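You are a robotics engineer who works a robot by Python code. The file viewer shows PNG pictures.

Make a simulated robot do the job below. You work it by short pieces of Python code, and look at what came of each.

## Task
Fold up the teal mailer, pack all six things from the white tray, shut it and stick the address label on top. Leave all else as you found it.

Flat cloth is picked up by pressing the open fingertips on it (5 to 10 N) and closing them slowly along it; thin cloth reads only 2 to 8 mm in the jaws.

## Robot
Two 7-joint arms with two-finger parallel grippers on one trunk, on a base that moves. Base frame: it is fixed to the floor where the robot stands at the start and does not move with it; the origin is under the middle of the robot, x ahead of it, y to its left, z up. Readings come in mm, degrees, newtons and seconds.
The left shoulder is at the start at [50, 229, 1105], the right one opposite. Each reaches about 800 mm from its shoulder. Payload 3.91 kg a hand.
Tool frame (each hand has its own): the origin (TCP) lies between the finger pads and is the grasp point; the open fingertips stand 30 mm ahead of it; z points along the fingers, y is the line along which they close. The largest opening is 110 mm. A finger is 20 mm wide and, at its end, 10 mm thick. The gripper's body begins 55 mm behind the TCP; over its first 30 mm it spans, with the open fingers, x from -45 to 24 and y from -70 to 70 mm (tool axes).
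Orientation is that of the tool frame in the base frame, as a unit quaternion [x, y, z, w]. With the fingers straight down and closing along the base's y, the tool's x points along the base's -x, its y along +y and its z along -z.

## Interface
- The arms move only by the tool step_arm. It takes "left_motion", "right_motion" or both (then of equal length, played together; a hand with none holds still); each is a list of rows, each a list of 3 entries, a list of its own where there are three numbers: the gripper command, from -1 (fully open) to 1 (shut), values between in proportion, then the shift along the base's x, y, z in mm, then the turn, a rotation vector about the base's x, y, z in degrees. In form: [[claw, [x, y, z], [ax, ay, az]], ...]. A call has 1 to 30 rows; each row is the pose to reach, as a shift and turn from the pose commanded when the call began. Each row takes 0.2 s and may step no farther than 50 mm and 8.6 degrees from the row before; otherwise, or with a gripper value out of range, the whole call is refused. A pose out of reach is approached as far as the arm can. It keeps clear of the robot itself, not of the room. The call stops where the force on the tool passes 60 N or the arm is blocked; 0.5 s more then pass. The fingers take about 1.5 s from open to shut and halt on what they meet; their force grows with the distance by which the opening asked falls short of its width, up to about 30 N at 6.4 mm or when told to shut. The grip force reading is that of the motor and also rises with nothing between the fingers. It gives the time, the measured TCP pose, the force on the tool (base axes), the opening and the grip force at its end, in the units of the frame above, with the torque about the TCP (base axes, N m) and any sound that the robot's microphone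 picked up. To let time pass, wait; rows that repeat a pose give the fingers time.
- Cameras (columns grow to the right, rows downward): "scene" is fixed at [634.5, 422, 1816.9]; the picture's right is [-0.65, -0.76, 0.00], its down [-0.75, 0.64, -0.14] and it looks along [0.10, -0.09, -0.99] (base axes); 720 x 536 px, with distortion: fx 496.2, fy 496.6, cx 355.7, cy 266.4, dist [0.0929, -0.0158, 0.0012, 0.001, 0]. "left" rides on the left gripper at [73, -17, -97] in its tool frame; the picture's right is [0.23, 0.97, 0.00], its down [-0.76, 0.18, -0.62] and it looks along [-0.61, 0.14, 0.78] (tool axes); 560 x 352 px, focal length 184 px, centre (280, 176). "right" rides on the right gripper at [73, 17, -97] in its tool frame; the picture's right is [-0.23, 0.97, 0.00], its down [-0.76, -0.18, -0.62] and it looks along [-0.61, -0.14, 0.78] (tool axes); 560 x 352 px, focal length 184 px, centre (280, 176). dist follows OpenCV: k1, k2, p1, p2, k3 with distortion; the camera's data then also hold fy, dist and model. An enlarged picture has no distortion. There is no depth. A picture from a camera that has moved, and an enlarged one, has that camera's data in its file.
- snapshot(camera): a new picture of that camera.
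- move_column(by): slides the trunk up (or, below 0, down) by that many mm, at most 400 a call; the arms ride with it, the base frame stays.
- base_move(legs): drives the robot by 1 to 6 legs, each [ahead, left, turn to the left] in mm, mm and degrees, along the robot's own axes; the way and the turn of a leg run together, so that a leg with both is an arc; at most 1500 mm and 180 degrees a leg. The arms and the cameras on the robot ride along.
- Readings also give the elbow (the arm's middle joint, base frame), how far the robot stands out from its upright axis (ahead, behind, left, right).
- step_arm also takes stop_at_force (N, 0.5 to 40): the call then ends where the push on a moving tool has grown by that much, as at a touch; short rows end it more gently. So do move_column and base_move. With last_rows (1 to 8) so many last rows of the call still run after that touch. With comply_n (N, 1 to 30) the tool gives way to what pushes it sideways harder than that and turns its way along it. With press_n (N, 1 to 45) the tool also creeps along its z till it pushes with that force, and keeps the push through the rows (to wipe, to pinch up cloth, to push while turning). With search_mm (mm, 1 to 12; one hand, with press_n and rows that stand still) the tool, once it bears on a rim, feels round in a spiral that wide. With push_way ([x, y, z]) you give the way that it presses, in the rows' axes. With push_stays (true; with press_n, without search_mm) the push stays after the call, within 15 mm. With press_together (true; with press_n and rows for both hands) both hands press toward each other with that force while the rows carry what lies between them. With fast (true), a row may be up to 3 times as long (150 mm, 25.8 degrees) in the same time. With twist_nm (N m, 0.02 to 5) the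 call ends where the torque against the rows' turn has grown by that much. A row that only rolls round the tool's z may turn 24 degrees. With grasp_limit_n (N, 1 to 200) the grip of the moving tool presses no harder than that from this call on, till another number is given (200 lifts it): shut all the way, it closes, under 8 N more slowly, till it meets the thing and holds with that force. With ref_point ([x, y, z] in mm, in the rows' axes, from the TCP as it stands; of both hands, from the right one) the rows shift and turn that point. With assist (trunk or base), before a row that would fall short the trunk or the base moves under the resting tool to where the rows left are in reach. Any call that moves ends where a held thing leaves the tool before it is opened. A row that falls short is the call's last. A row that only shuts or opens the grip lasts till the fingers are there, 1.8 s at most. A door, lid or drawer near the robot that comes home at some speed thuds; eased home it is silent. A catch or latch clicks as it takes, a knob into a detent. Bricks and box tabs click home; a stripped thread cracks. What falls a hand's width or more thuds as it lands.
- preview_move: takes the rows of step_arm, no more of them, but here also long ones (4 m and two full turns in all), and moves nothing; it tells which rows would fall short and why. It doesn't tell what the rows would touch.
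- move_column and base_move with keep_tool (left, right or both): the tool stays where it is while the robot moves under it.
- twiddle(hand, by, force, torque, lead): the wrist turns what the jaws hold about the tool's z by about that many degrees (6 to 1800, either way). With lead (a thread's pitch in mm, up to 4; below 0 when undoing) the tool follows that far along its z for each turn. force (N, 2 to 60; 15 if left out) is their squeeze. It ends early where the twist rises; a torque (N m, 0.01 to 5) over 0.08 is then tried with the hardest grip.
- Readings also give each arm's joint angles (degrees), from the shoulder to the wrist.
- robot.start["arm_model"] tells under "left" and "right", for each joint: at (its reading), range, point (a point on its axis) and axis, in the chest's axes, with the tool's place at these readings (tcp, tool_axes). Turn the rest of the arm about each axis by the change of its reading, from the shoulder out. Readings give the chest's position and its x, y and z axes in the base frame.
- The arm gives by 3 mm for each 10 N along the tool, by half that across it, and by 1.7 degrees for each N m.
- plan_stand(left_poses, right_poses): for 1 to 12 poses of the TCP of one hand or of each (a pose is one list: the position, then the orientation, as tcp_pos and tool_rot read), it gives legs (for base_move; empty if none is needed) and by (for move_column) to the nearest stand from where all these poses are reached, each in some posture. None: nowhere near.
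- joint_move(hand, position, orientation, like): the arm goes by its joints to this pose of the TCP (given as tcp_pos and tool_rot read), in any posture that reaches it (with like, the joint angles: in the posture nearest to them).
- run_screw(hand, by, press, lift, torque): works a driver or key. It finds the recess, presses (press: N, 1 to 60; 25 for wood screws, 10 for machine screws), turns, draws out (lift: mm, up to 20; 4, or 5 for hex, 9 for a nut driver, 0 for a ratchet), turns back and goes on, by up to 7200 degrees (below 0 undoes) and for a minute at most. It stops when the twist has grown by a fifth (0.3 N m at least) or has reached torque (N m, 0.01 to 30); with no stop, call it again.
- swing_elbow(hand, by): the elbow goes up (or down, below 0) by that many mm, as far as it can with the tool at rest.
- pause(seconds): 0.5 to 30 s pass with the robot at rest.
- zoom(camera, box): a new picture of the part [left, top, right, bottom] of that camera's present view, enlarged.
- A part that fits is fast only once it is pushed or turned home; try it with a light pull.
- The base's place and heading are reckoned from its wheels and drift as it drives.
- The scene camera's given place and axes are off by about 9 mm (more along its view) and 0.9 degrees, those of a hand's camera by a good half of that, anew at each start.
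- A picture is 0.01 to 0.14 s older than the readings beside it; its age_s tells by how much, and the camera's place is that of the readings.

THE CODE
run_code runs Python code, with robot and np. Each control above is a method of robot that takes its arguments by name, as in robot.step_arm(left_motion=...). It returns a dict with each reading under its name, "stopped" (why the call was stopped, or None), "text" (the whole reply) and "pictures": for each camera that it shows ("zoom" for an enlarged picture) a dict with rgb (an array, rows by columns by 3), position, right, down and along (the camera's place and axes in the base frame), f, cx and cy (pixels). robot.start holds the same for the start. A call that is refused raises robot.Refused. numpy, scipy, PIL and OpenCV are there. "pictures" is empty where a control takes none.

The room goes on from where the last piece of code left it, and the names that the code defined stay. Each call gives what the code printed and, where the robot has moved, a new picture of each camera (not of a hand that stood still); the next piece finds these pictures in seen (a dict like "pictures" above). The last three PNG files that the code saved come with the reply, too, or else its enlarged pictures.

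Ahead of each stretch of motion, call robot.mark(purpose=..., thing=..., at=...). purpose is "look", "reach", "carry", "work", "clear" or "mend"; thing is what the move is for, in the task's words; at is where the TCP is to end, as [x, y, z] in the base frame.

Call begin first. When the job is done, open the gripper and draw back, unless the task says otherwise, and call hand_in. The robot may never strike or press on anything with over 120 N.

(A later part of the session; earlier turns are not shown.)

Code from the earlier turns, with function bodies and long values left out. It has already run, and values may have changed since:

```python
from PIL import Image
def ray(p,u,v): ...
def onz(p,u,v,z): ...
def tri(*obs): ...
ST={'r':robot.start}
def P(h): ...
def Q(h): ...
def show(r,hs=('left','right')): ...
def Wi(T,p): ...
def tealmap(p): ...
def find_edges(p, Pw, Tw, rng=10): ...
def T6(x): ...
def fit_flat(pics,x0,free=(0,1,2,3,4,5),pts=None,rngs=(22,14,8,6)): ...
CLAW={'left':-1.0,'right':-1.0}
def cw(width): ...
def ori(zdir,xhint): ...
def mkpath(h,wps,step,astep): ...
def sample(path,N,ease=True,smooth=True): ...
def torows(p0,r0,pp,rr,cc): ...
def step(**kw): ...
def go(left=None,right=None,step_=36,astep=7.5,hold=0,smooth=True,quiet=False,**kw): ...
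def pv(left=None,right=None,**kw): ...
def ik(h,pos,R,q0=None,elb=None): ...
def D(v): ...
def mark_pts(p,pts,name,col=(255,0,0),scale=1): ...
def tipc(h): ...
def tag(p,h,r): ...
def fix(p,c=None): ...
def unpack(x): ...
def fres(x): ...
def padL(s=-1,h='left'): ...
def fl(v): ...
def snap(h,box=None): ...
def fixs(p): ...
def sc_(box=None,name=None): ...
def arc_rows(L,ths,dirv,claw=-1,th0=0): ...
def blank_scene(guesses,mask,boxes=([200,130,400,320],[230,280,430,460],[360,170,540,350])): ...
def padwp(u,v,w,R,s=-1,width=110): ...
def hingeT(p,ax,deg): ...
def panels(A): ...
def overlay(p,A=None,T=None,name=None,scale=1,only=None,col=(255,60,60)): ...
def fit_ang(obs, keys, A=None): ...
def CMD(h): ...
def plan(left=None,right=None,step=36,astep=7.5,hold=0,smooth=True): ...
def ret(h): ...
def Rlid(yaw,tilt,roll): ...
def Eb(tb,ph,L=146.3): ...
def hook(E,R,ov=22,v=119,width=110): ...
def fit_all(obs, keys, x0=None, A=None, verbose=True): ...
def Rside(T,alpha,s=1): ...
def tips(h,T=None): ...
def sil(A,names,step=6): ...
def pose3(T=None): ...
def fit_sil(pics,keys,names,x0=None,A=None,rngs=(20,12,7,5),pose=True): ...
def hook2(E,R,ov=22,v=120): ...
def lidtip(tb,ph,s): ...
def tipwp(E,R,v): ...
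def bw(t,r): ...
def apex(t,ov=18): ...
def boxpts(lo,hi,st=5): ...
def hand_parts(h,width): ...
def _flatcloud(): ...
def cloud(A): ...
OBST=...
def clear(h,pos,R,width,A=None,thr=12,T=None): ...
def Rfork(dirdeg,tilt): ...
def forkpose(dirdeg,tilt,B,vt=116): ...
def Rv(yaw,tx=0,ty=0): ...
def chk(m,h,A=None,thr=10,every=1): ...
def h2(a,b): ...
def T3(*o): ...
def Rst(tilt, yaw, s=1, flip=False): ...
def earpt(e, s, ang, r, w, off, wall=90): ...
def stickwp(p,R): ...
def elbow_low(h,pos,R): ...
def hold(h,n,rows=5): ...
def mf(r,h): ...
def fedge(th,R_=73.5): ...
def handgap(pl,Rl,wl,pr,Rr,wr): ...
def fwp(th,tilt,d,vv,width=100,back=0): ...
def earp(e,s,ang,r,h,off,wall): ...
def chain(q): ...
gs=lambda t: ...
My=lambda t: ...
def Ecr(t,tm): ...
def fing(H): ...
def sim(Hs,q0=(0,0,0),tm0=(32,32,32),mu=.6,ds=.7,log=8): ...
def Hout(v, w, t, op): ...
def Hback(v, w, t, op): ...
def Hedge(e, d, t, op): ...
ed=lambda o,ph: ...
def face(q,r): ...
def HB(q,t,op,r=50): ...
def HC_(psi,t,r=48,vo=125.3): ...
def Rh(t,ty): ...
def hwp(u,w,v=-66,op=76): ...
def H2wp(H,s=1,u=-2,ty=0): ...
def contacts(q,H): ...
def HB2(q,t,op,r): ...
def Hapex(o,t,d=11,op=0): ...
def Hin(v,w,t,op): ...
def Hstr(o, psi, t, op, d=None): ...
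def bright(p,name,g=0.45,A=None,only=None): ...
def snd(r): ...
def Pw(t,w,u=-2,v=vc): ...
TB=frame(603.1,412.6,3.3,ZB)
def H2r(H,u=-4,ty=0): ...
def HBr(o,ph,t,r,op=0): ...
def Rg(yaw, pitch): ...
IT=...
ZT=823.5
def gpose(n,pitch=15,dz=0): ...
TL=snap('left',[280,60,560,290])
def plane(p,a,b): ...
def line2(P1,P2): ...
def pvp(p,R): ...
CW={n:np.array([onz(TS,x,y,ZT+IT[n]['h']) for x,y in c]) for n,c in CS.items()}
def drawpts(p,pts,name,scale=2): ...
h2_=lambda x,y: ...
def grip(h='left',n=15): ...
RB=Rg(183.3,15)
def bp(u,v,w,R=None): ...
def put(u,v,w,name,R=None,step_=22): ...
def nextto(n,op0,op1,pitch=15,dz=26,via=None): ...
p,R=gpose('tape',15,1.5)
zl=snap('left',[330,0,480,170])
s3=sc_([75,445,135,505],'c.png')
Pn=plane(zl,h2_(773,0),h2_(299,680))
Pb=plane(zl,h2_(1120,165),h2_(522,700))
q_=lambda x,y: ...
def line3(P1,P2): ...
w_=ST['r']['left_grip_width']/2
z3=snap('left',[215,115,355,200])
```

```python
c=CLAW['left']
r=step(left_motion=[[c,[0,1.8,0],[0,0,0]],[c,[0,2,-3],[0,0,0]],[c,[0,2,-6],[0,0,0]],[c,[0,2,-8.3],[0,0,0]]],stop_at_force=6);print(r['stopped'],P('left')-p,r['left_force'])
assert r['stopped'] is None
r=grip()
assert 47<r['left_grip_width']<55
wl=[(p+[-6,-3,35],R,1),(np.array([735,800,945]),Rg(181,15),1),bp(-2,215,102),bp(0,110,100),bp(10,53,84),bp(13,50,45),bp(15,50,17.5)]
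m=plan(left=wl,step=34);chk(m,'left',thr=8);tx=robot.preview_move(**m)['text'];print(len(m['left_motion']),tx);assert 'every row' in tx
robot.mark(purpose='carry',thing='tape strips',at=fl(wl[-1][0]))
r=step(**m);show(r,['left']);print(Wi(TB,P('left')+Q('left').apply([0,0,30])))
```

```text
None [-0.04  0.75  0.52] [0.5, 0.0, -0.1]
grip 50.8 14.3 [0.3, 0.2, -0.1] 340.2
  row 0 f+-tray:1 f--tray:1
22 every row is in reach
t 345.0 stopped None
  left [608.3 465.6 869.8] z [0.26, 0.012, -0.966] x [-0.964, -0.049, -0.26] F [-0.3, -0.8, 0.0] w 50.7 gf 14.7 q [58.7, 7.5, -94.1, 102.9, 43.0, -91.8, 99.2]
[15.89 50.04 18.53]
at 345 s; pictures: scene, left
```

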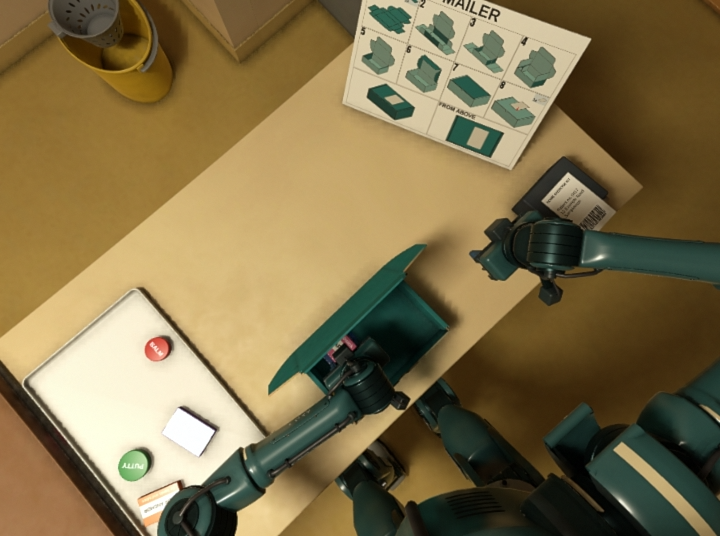

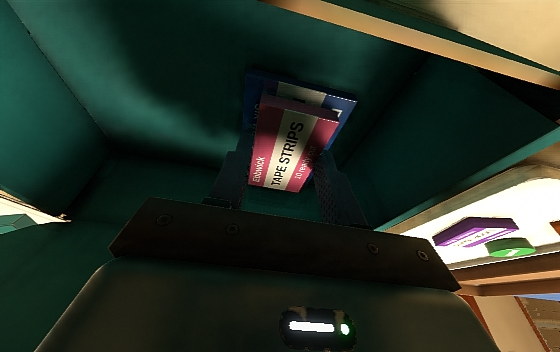

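```python
for n in('loop','anchor','putty','balm'): IT[n]['c']=tuple(CW[n].mean(0)[:2]+[1,1.3])
IT['loop']['yaw']=199.3;IT['anchor']['yaw']=251
def fetch(n,op0,op1,dz=2,via=None,down=0):
    p,R=gpose(n,15,dz);t=Wi(TB,P('left')+Q('left').apply([0,0,30]));R0=Q('left')
    robot.mark(purpose='clear',thing='packed thing',at=fl(P('left')+[0,0,90]))
    r=step(left_motion=([[1,[0,0,-down],[0,0,0]]] if down else [])+[[cw(op0),[0,0,-down],[0,0,0]]])
    f=lambda w_,op:(w_[0],w_[1],cw(op))
    wl=[f(bp(t[0]-3,t[1],t[2]+35,R0),op0),f(bp(min(t[0]-8,-2),t[1]+15,92,R0),op0),f(bp(-2,150,98),op1),f(bp(10,235,96),op1)]+(via or [])+[(p+R.apply([0,0,-12])+[0,0,38],R,cw(op1)),(p+[0,0,16],R,cw(op1)),(p,R,cw(op1))]
    m=plan(left=wl,step=36);chk(m,'left',thr=5);tx=robot.preview_move(**m)['text'];print(len(m['left_motion']),tx);assert 'every row' in tx
    robot.mark(purpose='reach',thing=n,at=fl(p))
    r=step(**m);print(r['stopped'],P('left')-p,r['left_force'],r['left_elbow']);return p,R
OBST.pop('tray',None)
p,R=fetch('loop',62,72,down=1.3)
pl=snap('left');drawpts(pl,np.vstack([CW['loop'],CW['anchor']]),'a.png')
```

```text
16 every row is in reach
None [ 0.24  2.56 -1.28] [-0.5, -0.9, 0.8] [469.2, 990.8, 1132.1]
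at 350 s; pictures: scene, left, a.png
```

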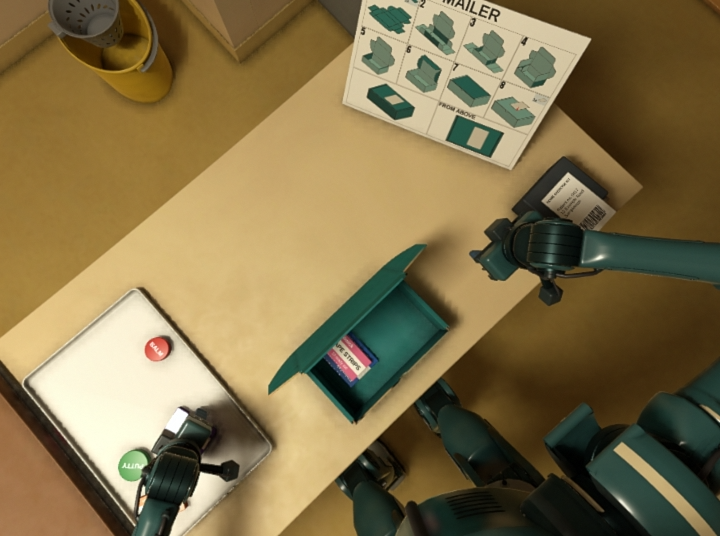

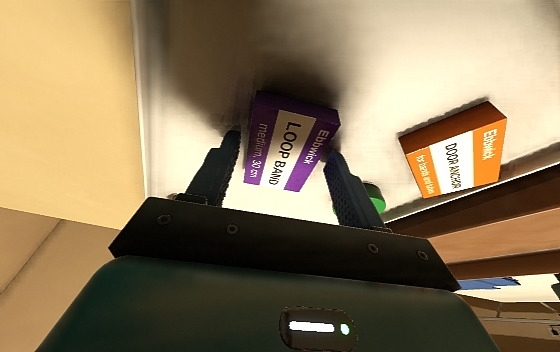

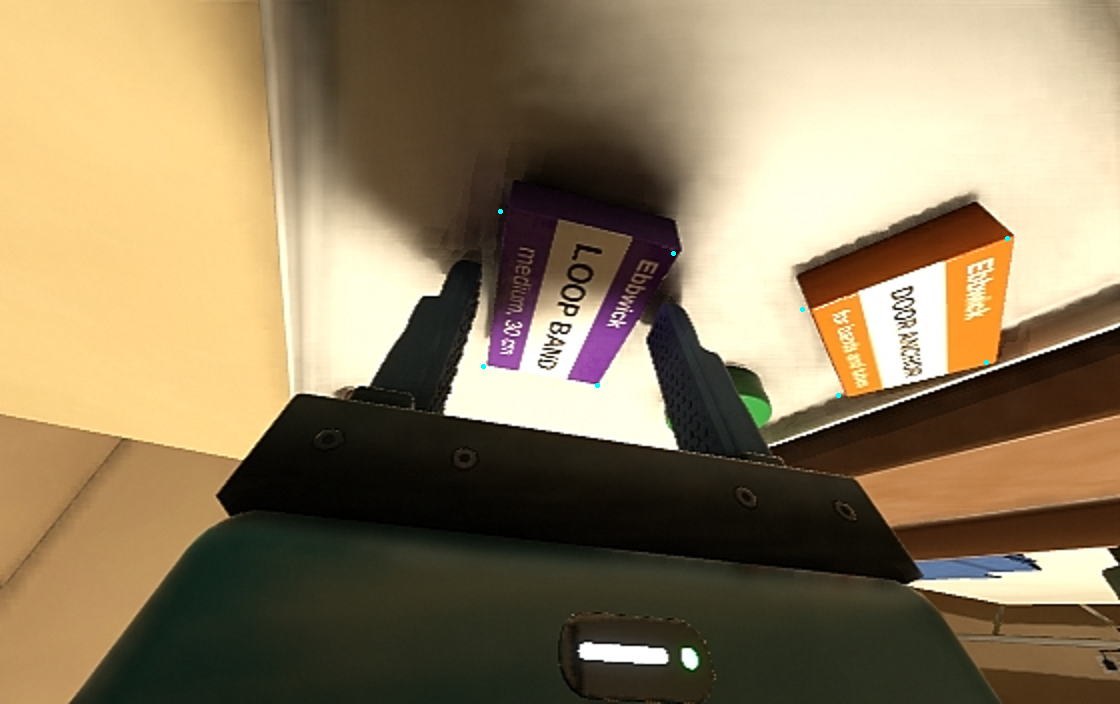

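```python
import inspect
s=sc_(); 
from PIL import Image
Image.fromarray(s['rgb']).resize((1440,1072),Image.LANCZOS).save('s.png')
l=snap('left'); Image.fromarray(l['rgb']).resize((1120,704),Image.LANCZOS).save('l.png')
print(P('left'),ST['r']['left_grip_width'],ST['r']['left_force']); print(RB.as_matrix(), Q('left').as_matrix())
```

```text
[694.3 785.  857.7] 71.9 [-0.5, -0.9, 0.8]
[[-0.96 -0.06  0.26]
 [-0.06  1.    0.01]
 [-0.26  0.   -0.97]] [[-0.91 -0.33  0.24]
 [-0.31  0.94  0.09]
 [-0.26  0.01 -0.97]]
at 350 s; pictures: s.png, l.png
```

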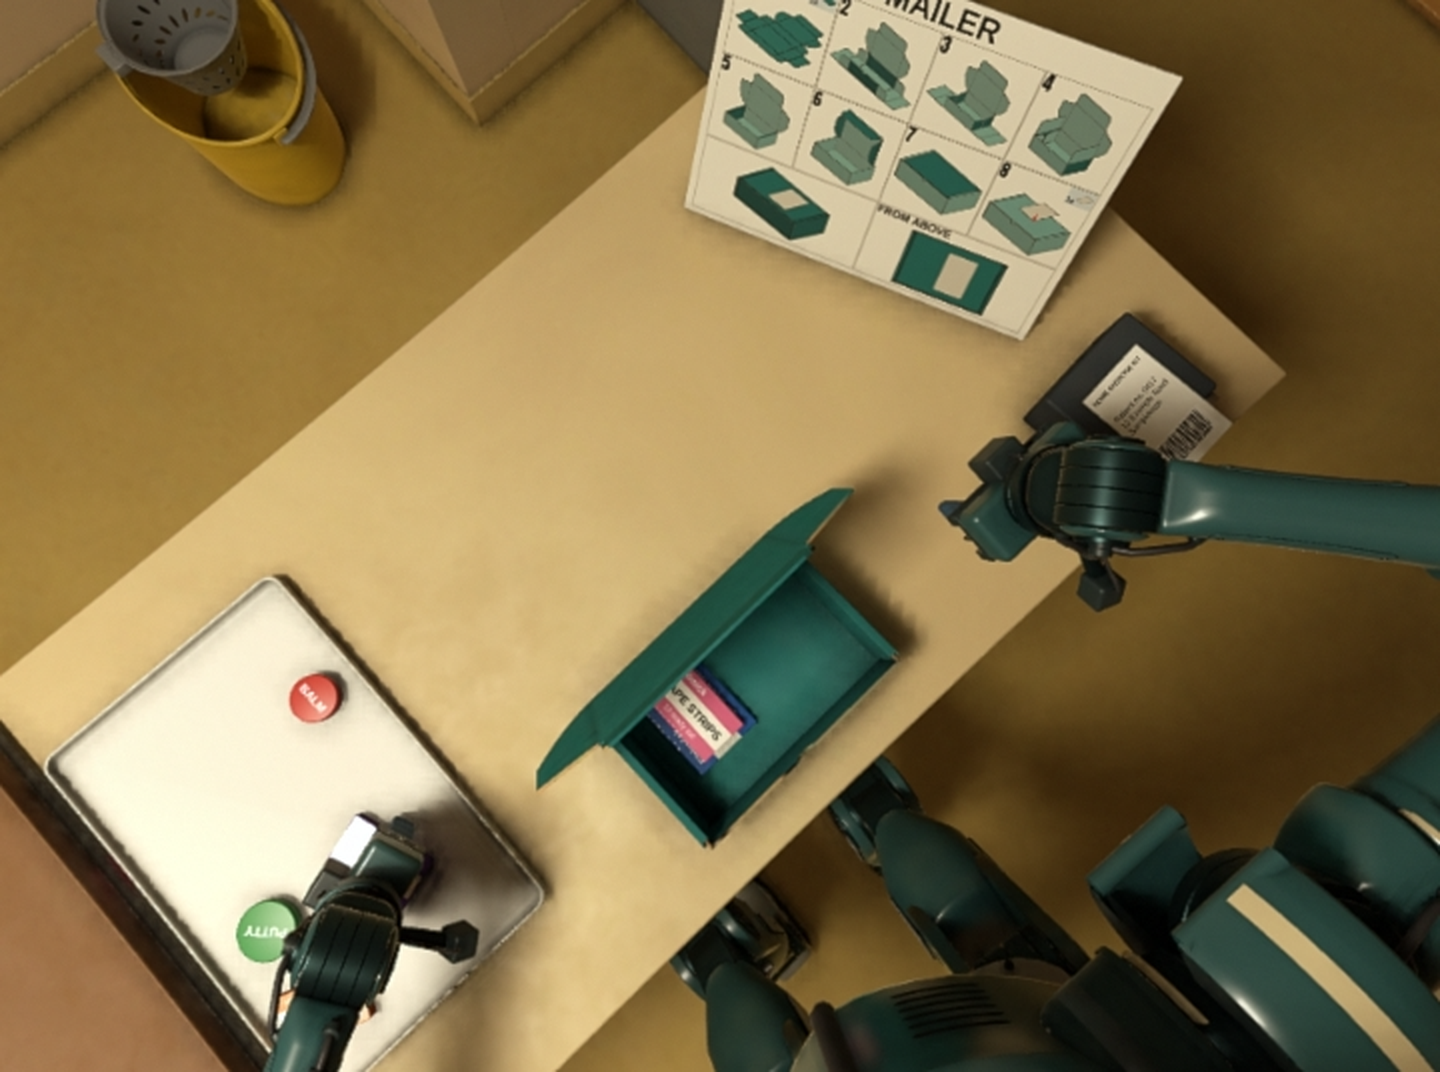

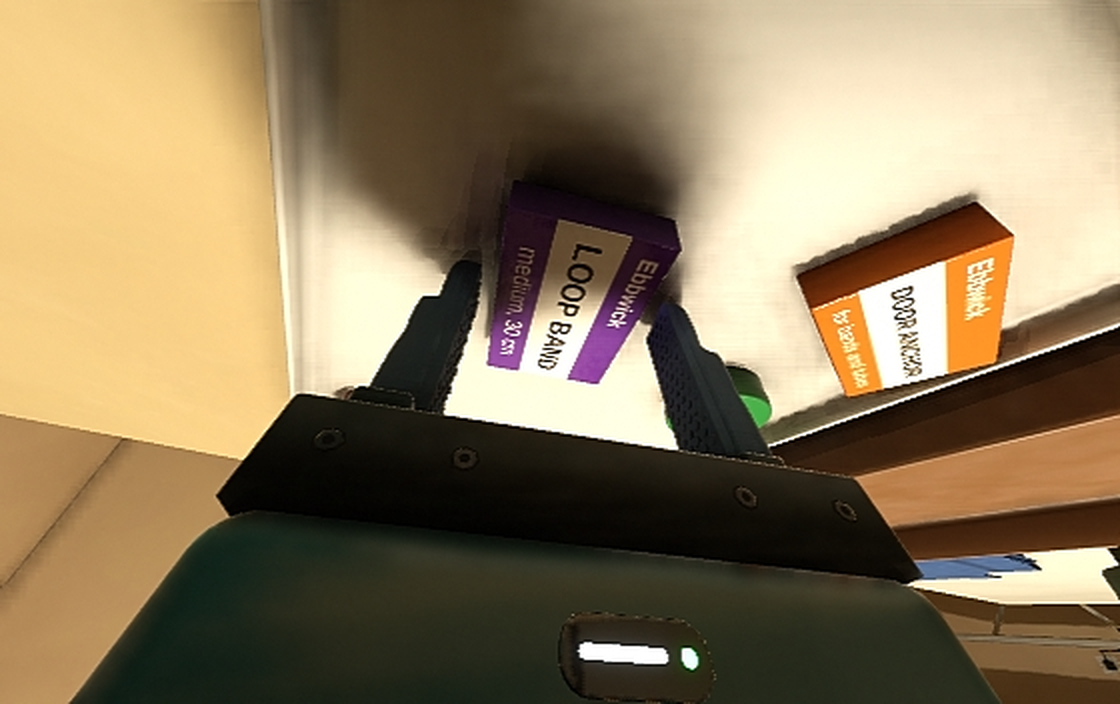

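```python
robot.mark(purpose='reach',thing='loop band',at=fl(P('left')))
r=grip()
R0=Q('left');p0=P('left')
wl=[(p0+[0,0,35],R0,1),(np.array([700,740,945.]),RB,1),bp(-2,215,102),bp(0,110,100),bp(15,-30,92),bp(29,-52,36),bp(31,-52,5.5)]
m=plan(left=wl,step=34);chk(m,'left',thr=12);print(len(m['left_motion']),robot.preview_move(**m)['text'])
```

```text
grip 53.7 14.2 [0.5, 0.1, -0.7] 351.3
  row 6 body-dL:11
  row 19 f+-base:3 f+-table:5 f--base:3 f--table:5 body-oR:9 body-rR:10 body-iR:9
20 every row is in reach
at 351 s; pictures: scene, left
```

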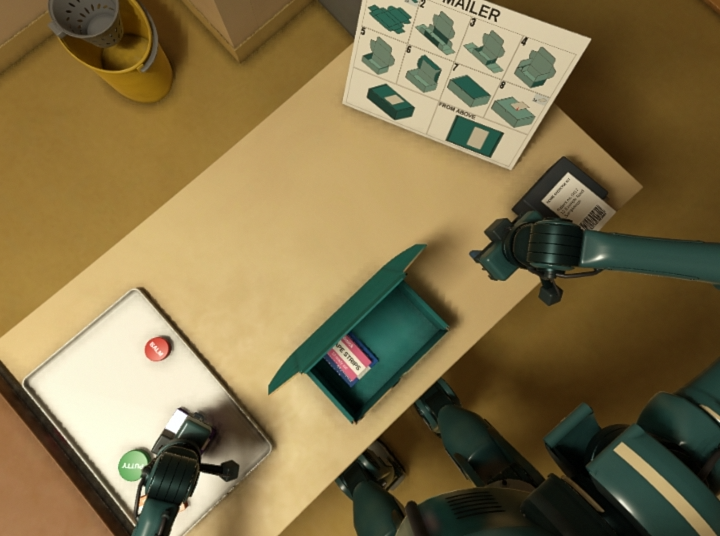

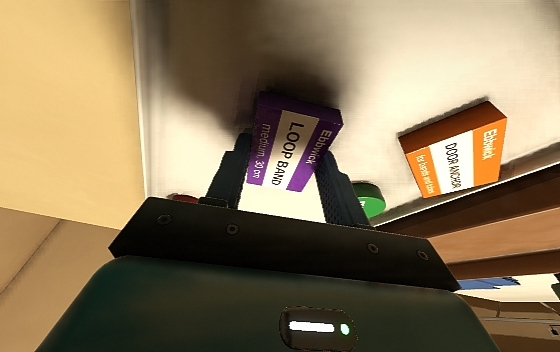

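```python
wl=[(p0+[0,0,35],R0,1),(np.array([665,725,945.]),RB,1),bp(-2,215,102),bp(0,110,100),bp(16,-28,94),bp(29,-45,40),bp(31,-45,16)]
m=plan(left=wl,step=34);chk(m,'left',thr=12);print(len(m['left_motion']),robot.preview_move(**m)['text'])
robot.mark(purpose='carry',thing='loop band',at=fl(bp(31,-45,5.5)[0]))
r=step(**m);print(r['stopped'],r['left_force'],r['left_grip_width'],Wi(TB,P('left')+Q('left').apply([0,0,30])).round(1))
r=go(left=[bp(31,-45,5.5)],step_=8,quiet=True);print(r['stopped'],r['left_force'],r['left_grip_width'],Wi(TB,P('left')+Q('left').apply([0,0,30])).round(1))
l=snap('left'); bright(l,'l.png',0.7) if 0 else Image.fromarray(l['rgb']).resize((1120,704),Image.LANCZOS).save('l.png')
```

```text
19 every row is in reach
None [0.5, 0.8, -1.2] 53.7 [ 30.6 -46.3  16.3]
None [-0.1, -0.4, -0.1] 53.7 [ 30.5 -43.6   6.8]
at 356 s; pictures: scene, left, l.png
```

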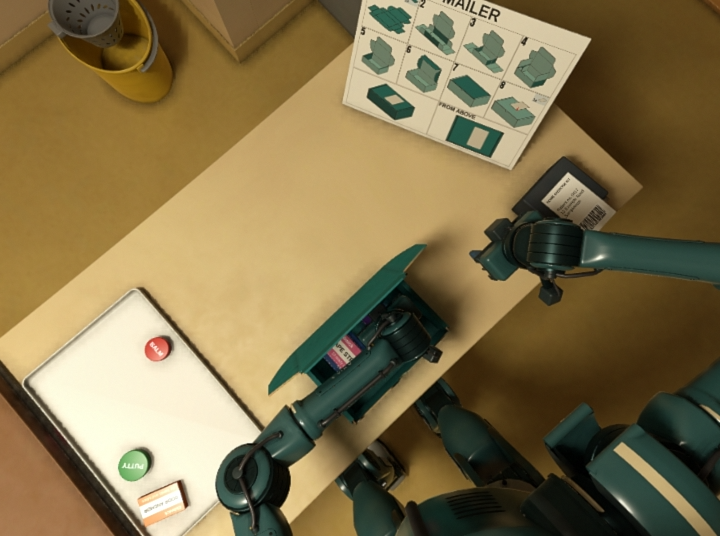

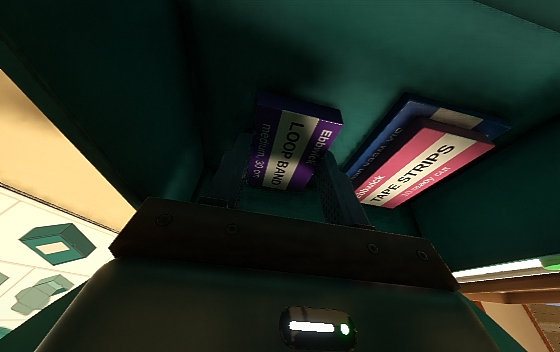

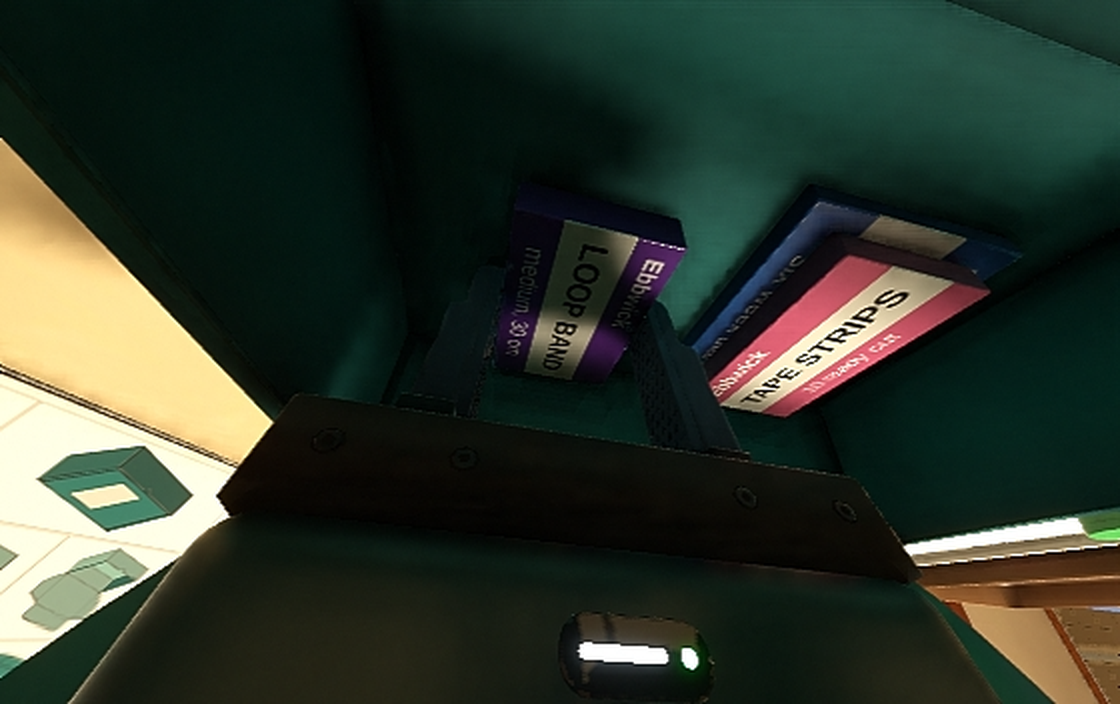

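```python
z=sc_([100,430,220,536])
it=IT['anchor']
drawpts(z,list(CW['anchor'])+[[*it['c'],840.5],[*IT['putty']['c'],840.5]],'a.png',1)
for op in (66,):
  p,R=gpose('anchor',15,2)
  print(p,[ (p+R.apply([x,y,30])).round(0) for x in(-10,10) for y in(-op/2-10,op/2+10)])
print(OBST)
```

```text
[630.34 888.05 858.98] [array([677., 891., 833.]), array([595., 919., 833.]), array([670., 872., 827.]), array([589., 900., 827.])]
{'dispenser': ([495, -135, 820], [640, 15, 900]), 'chest': ([200, 335, 900], [401, 695, 1300]), 'cart': ([400, 975, 700], [1100, 1300, 862])}
at 356 s; pictures: a.png
```

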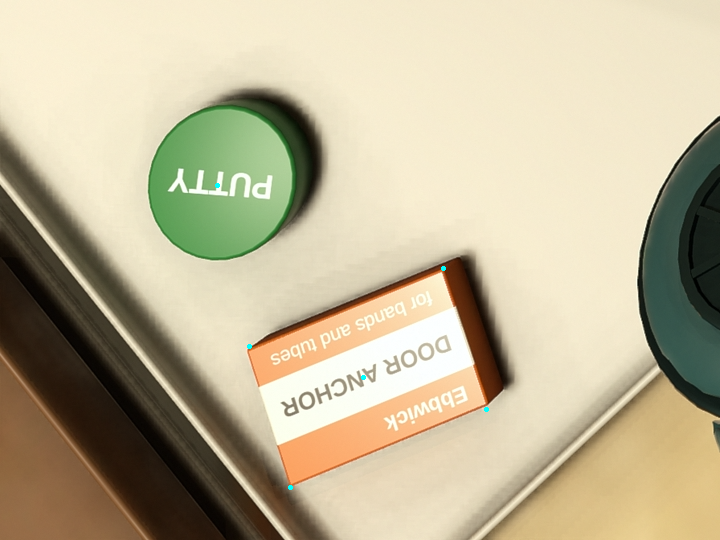

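```python
print([onz(z,q,835).round(0) for q in [(470,540),(660,370),(0,170),(290,540)]])
try:
    p,R=fetch('anchor',66,70,dz=2,down=1.5,via=[(np.array([605,760,950.]),Rg(220,15),cw(70))])
except AssertionError as e: print('not reach')
l=snap('left'); Image.fromarray(l['rgb']).resize((1120,704),Image.LANCZOS).save('l.png')
```

```text
Traceback (most recent call last):
  File "code201", line 1, in <module>
    print([onz(z,q,835).round(0) for q in [(470,540),(660,370),(0,170),(290,540)]])
           ~~~^^^^^^^^^
TypeError: onz() missing 1 required positional argument: 'z'
at 356 s; pictures: none, as the robot has not moved
```

```python
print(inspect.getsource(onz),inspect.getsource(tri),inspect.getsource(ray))
print([onz(z,*q,835).round(0) for q in [(470,540),(660,370),(0,170),(290,540)]])
try:
    p,R=fetch('anchor',66,70,dz=2,down=1.5,via=[(np.array([605,760,950.]),Rg(220,15),cw(70))])
except AssertionError as e: print('not reach')
l=snap('left'); Image.fromarray(l['rgb']).resize((1120,704),Image.LANCZOS).save('l.png')
```

```text
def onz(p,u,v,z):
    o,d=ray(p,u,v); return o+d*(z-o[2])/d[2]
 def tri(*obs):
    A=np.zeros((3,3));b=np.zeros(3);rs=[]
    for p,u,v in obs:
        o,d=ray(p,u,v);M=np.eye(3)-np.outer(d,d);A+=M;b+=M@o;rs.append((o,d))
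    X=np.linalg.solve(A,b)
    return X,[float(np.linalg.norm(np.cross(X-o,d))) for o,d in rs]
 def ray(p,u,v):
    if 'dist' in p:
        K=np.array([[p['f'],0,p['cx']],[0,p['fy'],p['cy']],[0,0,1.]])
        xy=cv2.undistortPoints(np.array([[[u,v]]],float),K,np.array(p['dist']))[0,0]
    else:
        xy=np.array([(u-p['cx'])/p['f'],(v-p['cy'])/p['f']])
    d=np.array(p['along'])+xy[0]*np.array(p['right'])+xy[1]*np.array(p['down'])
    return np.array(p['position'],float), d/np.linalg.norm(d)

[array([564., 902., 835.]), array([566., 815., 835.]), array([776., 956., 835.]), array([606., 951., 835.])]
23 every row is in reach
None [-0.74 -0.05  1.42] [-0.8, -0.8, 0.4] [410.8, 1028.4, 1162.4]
at 362 s; pictures: scene, left, l.png
```

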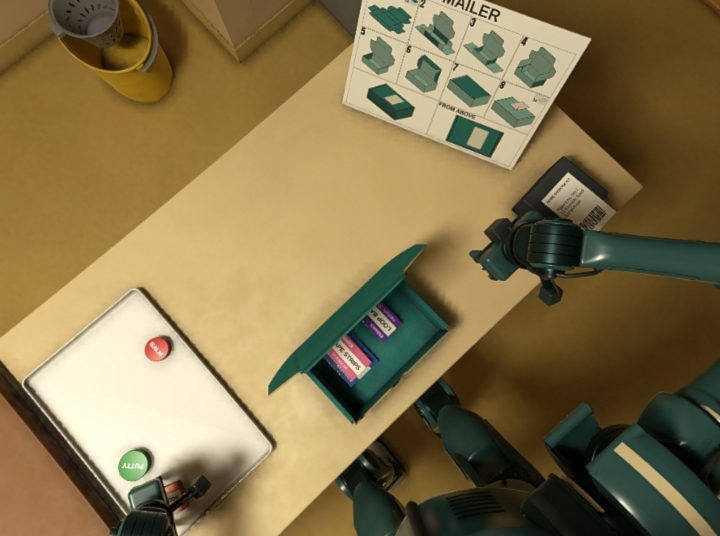

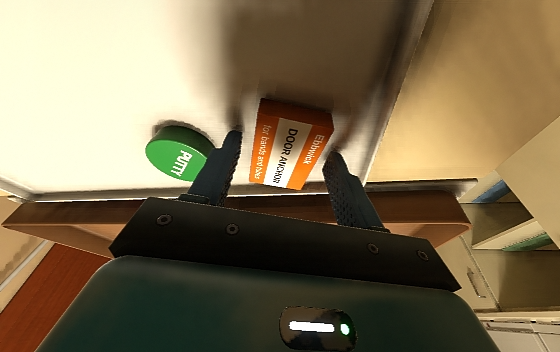

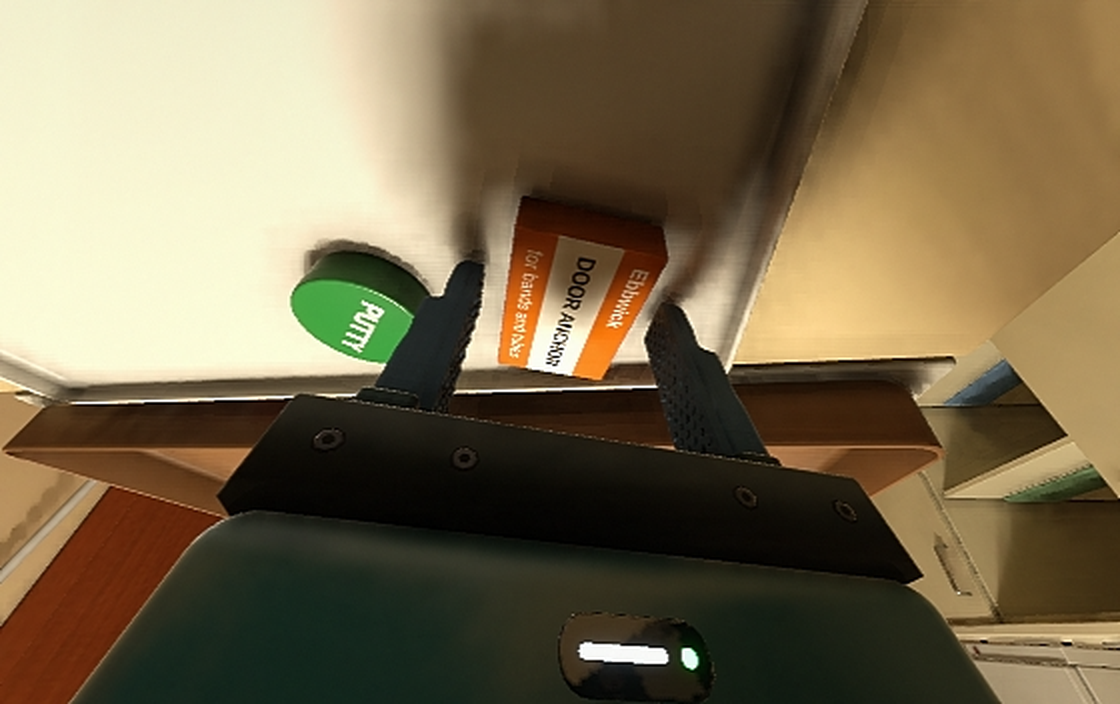

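```python
robot.mark(purpose='reach',thing='door anchor',at=fl(P('left')))
r=grip()
assert 44<r['left_grip_width']<54
R0=Q('left');p0=P('left');th=(p0+R0.apply([0,0,30]))[2]-ZT;print(th)
wl=[(p0+[0,-3,38],R0,1),(np.array([610,770,948.]),Rg(218,15),1),bp(-2,215,102),bp(0,110,100),bp(16,-28,96),bp(29,-44,56),bp(31,-44,16.5+th+10)]
m=plan(left=wl,step=34);chk(m,'left',thr=12);tx=robot.preview_move(**m)['text'];print(len(m['left_motion']),tx);assert 'every row' in tx
robot.mark(purpose='carry',thing='door anchor',at=fl(bp(31,-44,16.5+th)[0]))
r=step(**m);print(r['stopped'],r['left_force'],r['left_grip_width'],Wi(TB,P('left')+Q('left').apply([0,0,30])).round(1))
r=go(left=[bp(31,-44,16.5+th-0.5)],step_=8,quiet=True);print(r['stopped'],r['left_force'],r['left_grip_width'],Wi(TB,P('left')+Q('left').apply([0,0,30])).round(1))
l=snap('left'); Image.fromarray(l['rgb']).resize((1120,704),Image.LANCZOS).save('l.png')
```

```text
grip 49.3 9.3 [-0.2, 0.7, 1.1] 363.1
8.407296469276275
22 every row is in reach
None [0.9, 0.5, -0.4] 48.6 [ 32.8 -44.6  32.5]
None [0.0, -0.3, -1.1] 48.6 [ 30.1 -42.6  26.1]
at 369 s; pictures: scene, left, l.png
```

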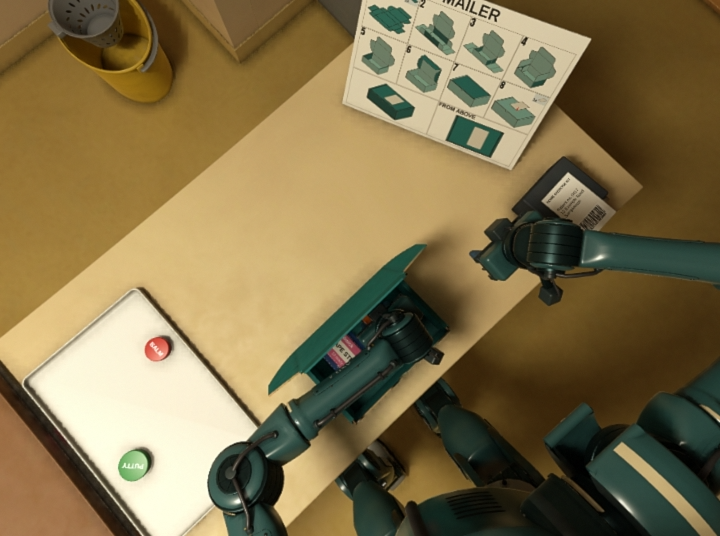

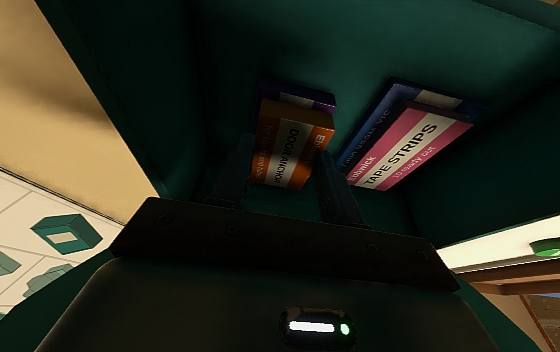

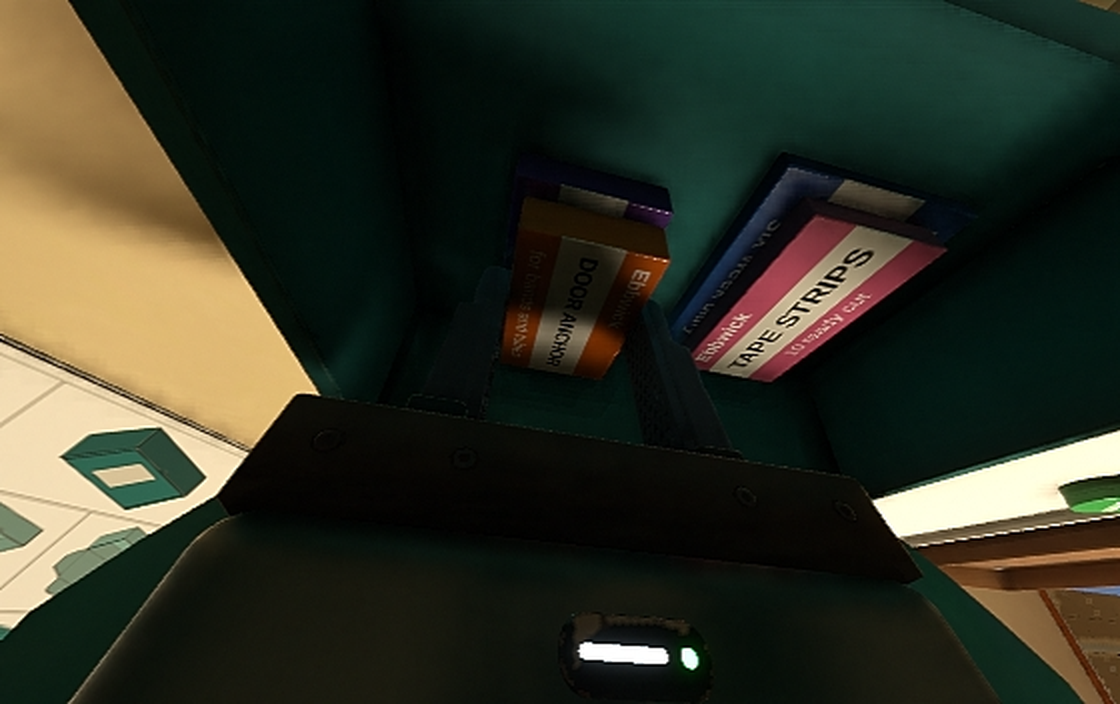

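```python
IT['putty']['yaw']=205
try:
    p,R=fetch('putty',64,72,dz=1,down=1.5,via=[(np.array([640,770,945.]),Rg(195,15),cw(72))])
except AssertionError as e: print('not reach')
l=snap('left'); Image.fromarray(l['rgb']).resize((1120,704),Image.LANCZOS).save('l.png')
z=sc_([300,270,460,420]);bright(z,'z.png',0.7)
```

```text
21 every row is in reach
None [-0.71  1.34  2.22] [0.3, -0.5, 0.4] [433.1, 1018.2, 1162.8]
at 374 s; pictures: scene, left, l.png, z.png
```

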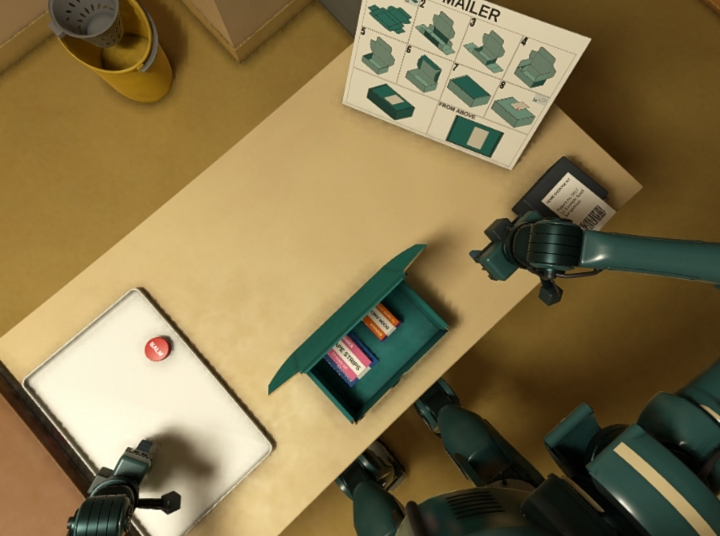

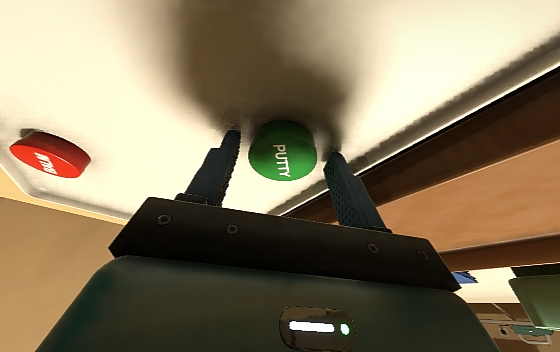

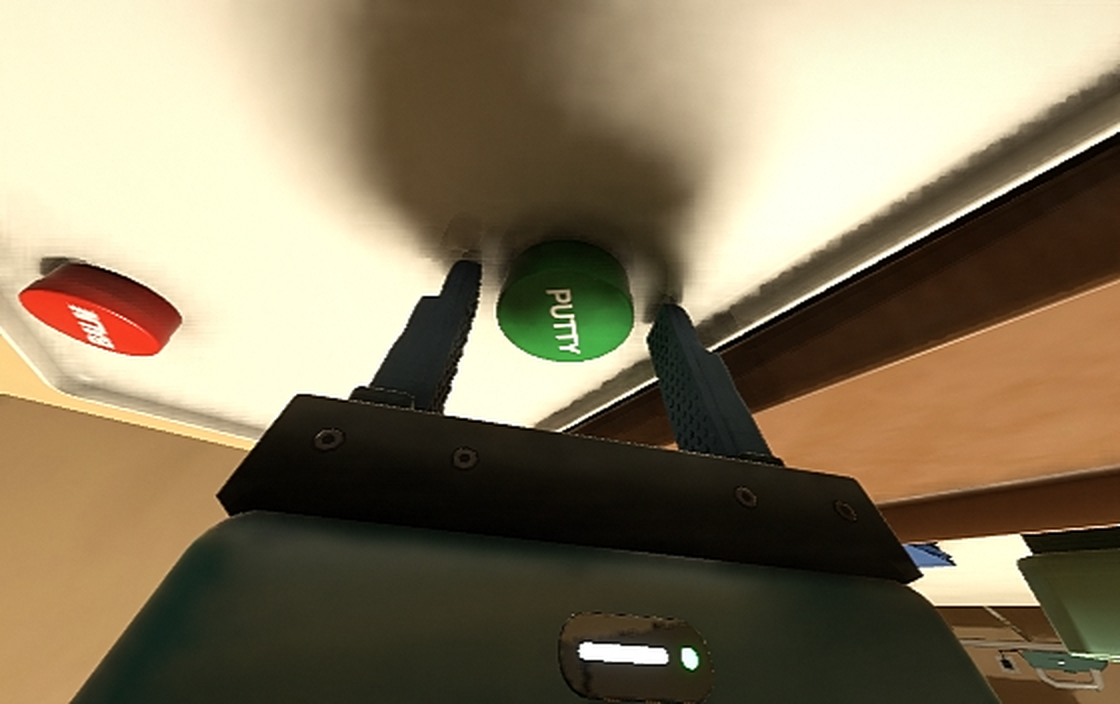

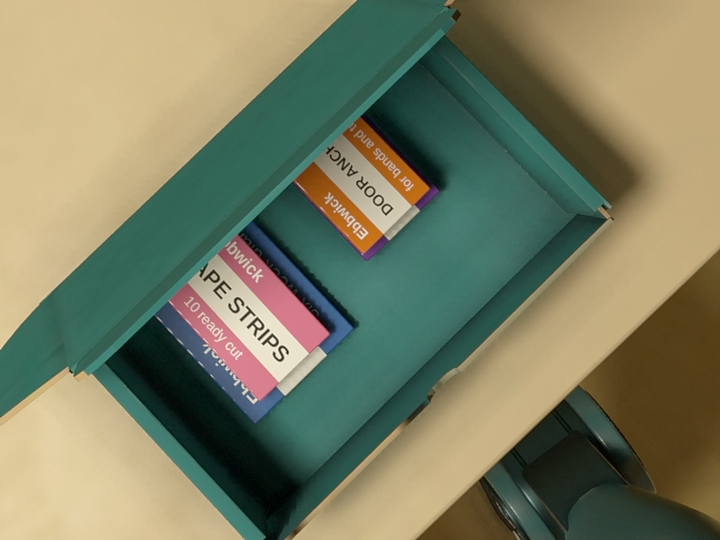

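```python
print([Wi(TB,onz(z,*q,822.3+24)).round(0) for q in [(329,334),(254,403)]],[Wi(TB,onz(z,*q,822.3+16.5)).round(0) for q in [(439,190),(368,262)]])
robot.mark(purpose='reach',thing='putty',at=fl(P('left')))
r=grip()
assert 44<r['left_grip_width']<55
R0=Q('left');p0=P('left');th=(p0+R0.apply([0,0,30]))[2]-ZT;print(th)
a,b=[Wi(TB,onz(z,*q,822.3+24)) for q in [(329,334),(254,403)]];c=(a+b)/2+[42,0,0];print(c)
u,v=c[0]-3,c[1]
wl=[(p0+[0,-3,38],R0,1),(np.array([650,760,946.]),Rg(192,15),1),bp(-2,215,102),bp(2,120,100),bp(u-4,v+10,86),bp(u,v,24+th+10)]
m=plan(left=wl,step=34);chk(m,'left',thr=12);tx=robot.preview_move(**m)['text'];print(len(m['left_motion']),tx);assert 'every row' in tx
robot.mark(purpose='carry',thing='putty',at=fl(bp(u,v,24+th)[0]))
r=step(**m);print(r['stopped'],r['left_force'],r['left_grip_width'],Wi(TB,P('left')+Q('left').apply([0,0,30])).round(1))
r=go(left=[bp(u,v,24+th-0.5)],step_=8,quiet=True);print(r['stopped'],r['left_force'],r['left_grip_width'],Wi(TB,P('left')+Q('left').apply([0,0,30])).round(1))
l=snap('left'); Image.fromarray(l['rgb']).resize((1120,704),Image.LANCZOS).save('l.png')
```

```text
[array([-28.,  25.,  24.]), array([-27.,  78.,  24.])] [array([-14., -72.,  16.]), array([-16., -17.,  16.])]
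grip 52.6 14.1 [-0.3, -1.0, -0.5] 375.1
7.684026338251442
[14.45 51.55 24.  ]
18 every row is in reach
None [0.6, 0.0, -0.5] 52.6 [11.1 50.3 42.8]
None [-0.2, 0.0, -0.1] 52.6 [12.2 51.5 29.8]
at 380 s; pictures: scene, left, l.png
```

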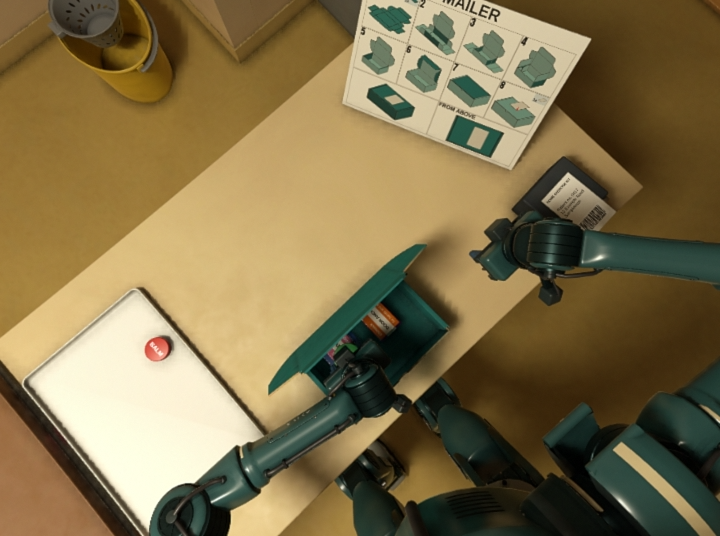

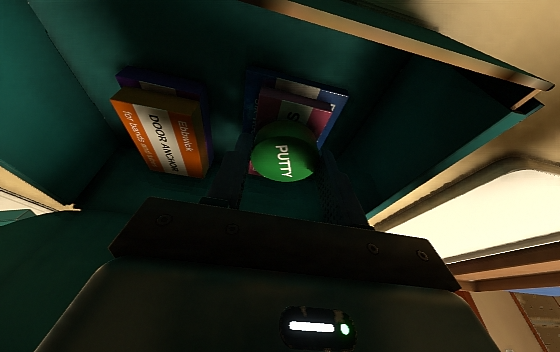

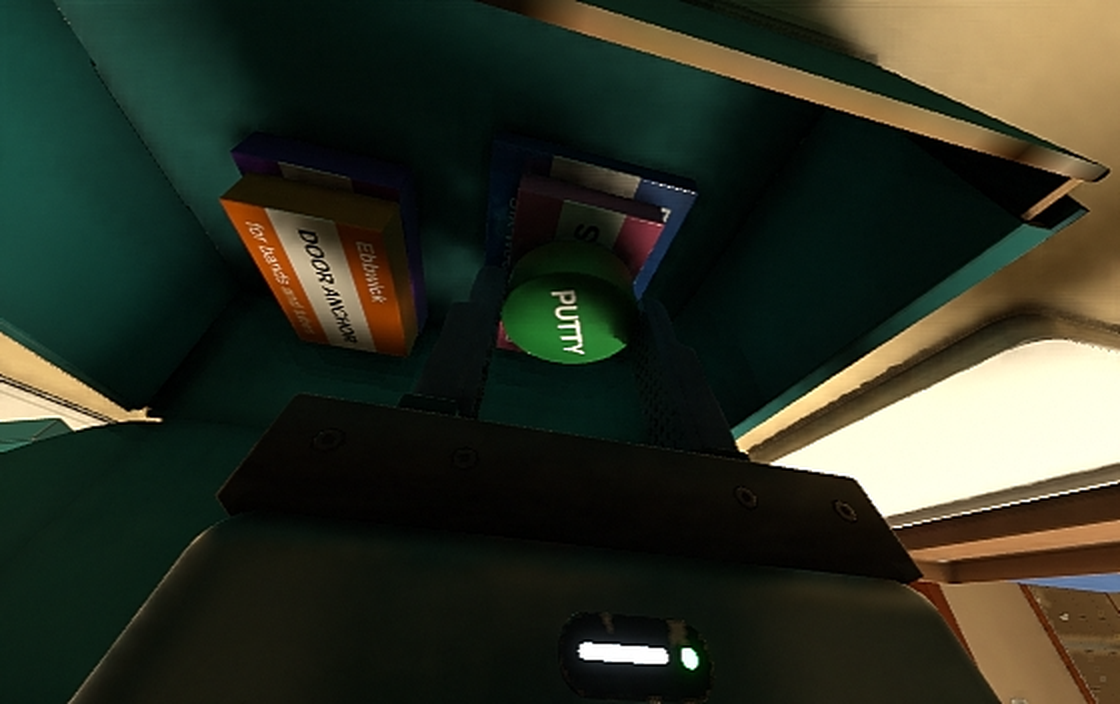

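```python
RB6=Rg(183.3,6)
print(clear('left',bp(-40,-40,6,RB6)[0],RB6,58,None,14))
print(clear('left',bp(-40,-40,6,RB)[0],RB,58,None,14))
src=inspect.getsource(fetch).replace("def fetch(n,op0,op1,dz=2,via=None,down=0):","def fetch(n,op0,op1,dz=2,via=None,down=0,pitch=15):").replace("gpose(n,15,dz)","gpose(n,pitch,dz)")
exec(src)
try:
    p,R=fetch('balm',66,62,dz=1,down=0,pitch=6,via=[(np.array([690,722,942.]),Rg(183,12),cw(62))])
except AssertionError as e: print('not reach')
l=snap('left'); Image.fromarray(l['rgb']).resize((1120,704),Image.LANCZOS).save('l.png')
z=sc_([300,270,460,420]);bright(z,'z.png',0.7)
```

```text
f+-base:5 f+-table:7 f--base:5 f--table:7
f+-base:3 f+-table:5 f--base:3 f--table:5 carriage-F:13 body-F:10 body-iR:14
19 every row is in reach
None [ 0.42 -1.19 -0.24] [0.1, 0.7, 0.8] [580.2, 863.7, 1125.9]
at 385 s; pictures: scene, left, l.png, z.png
```

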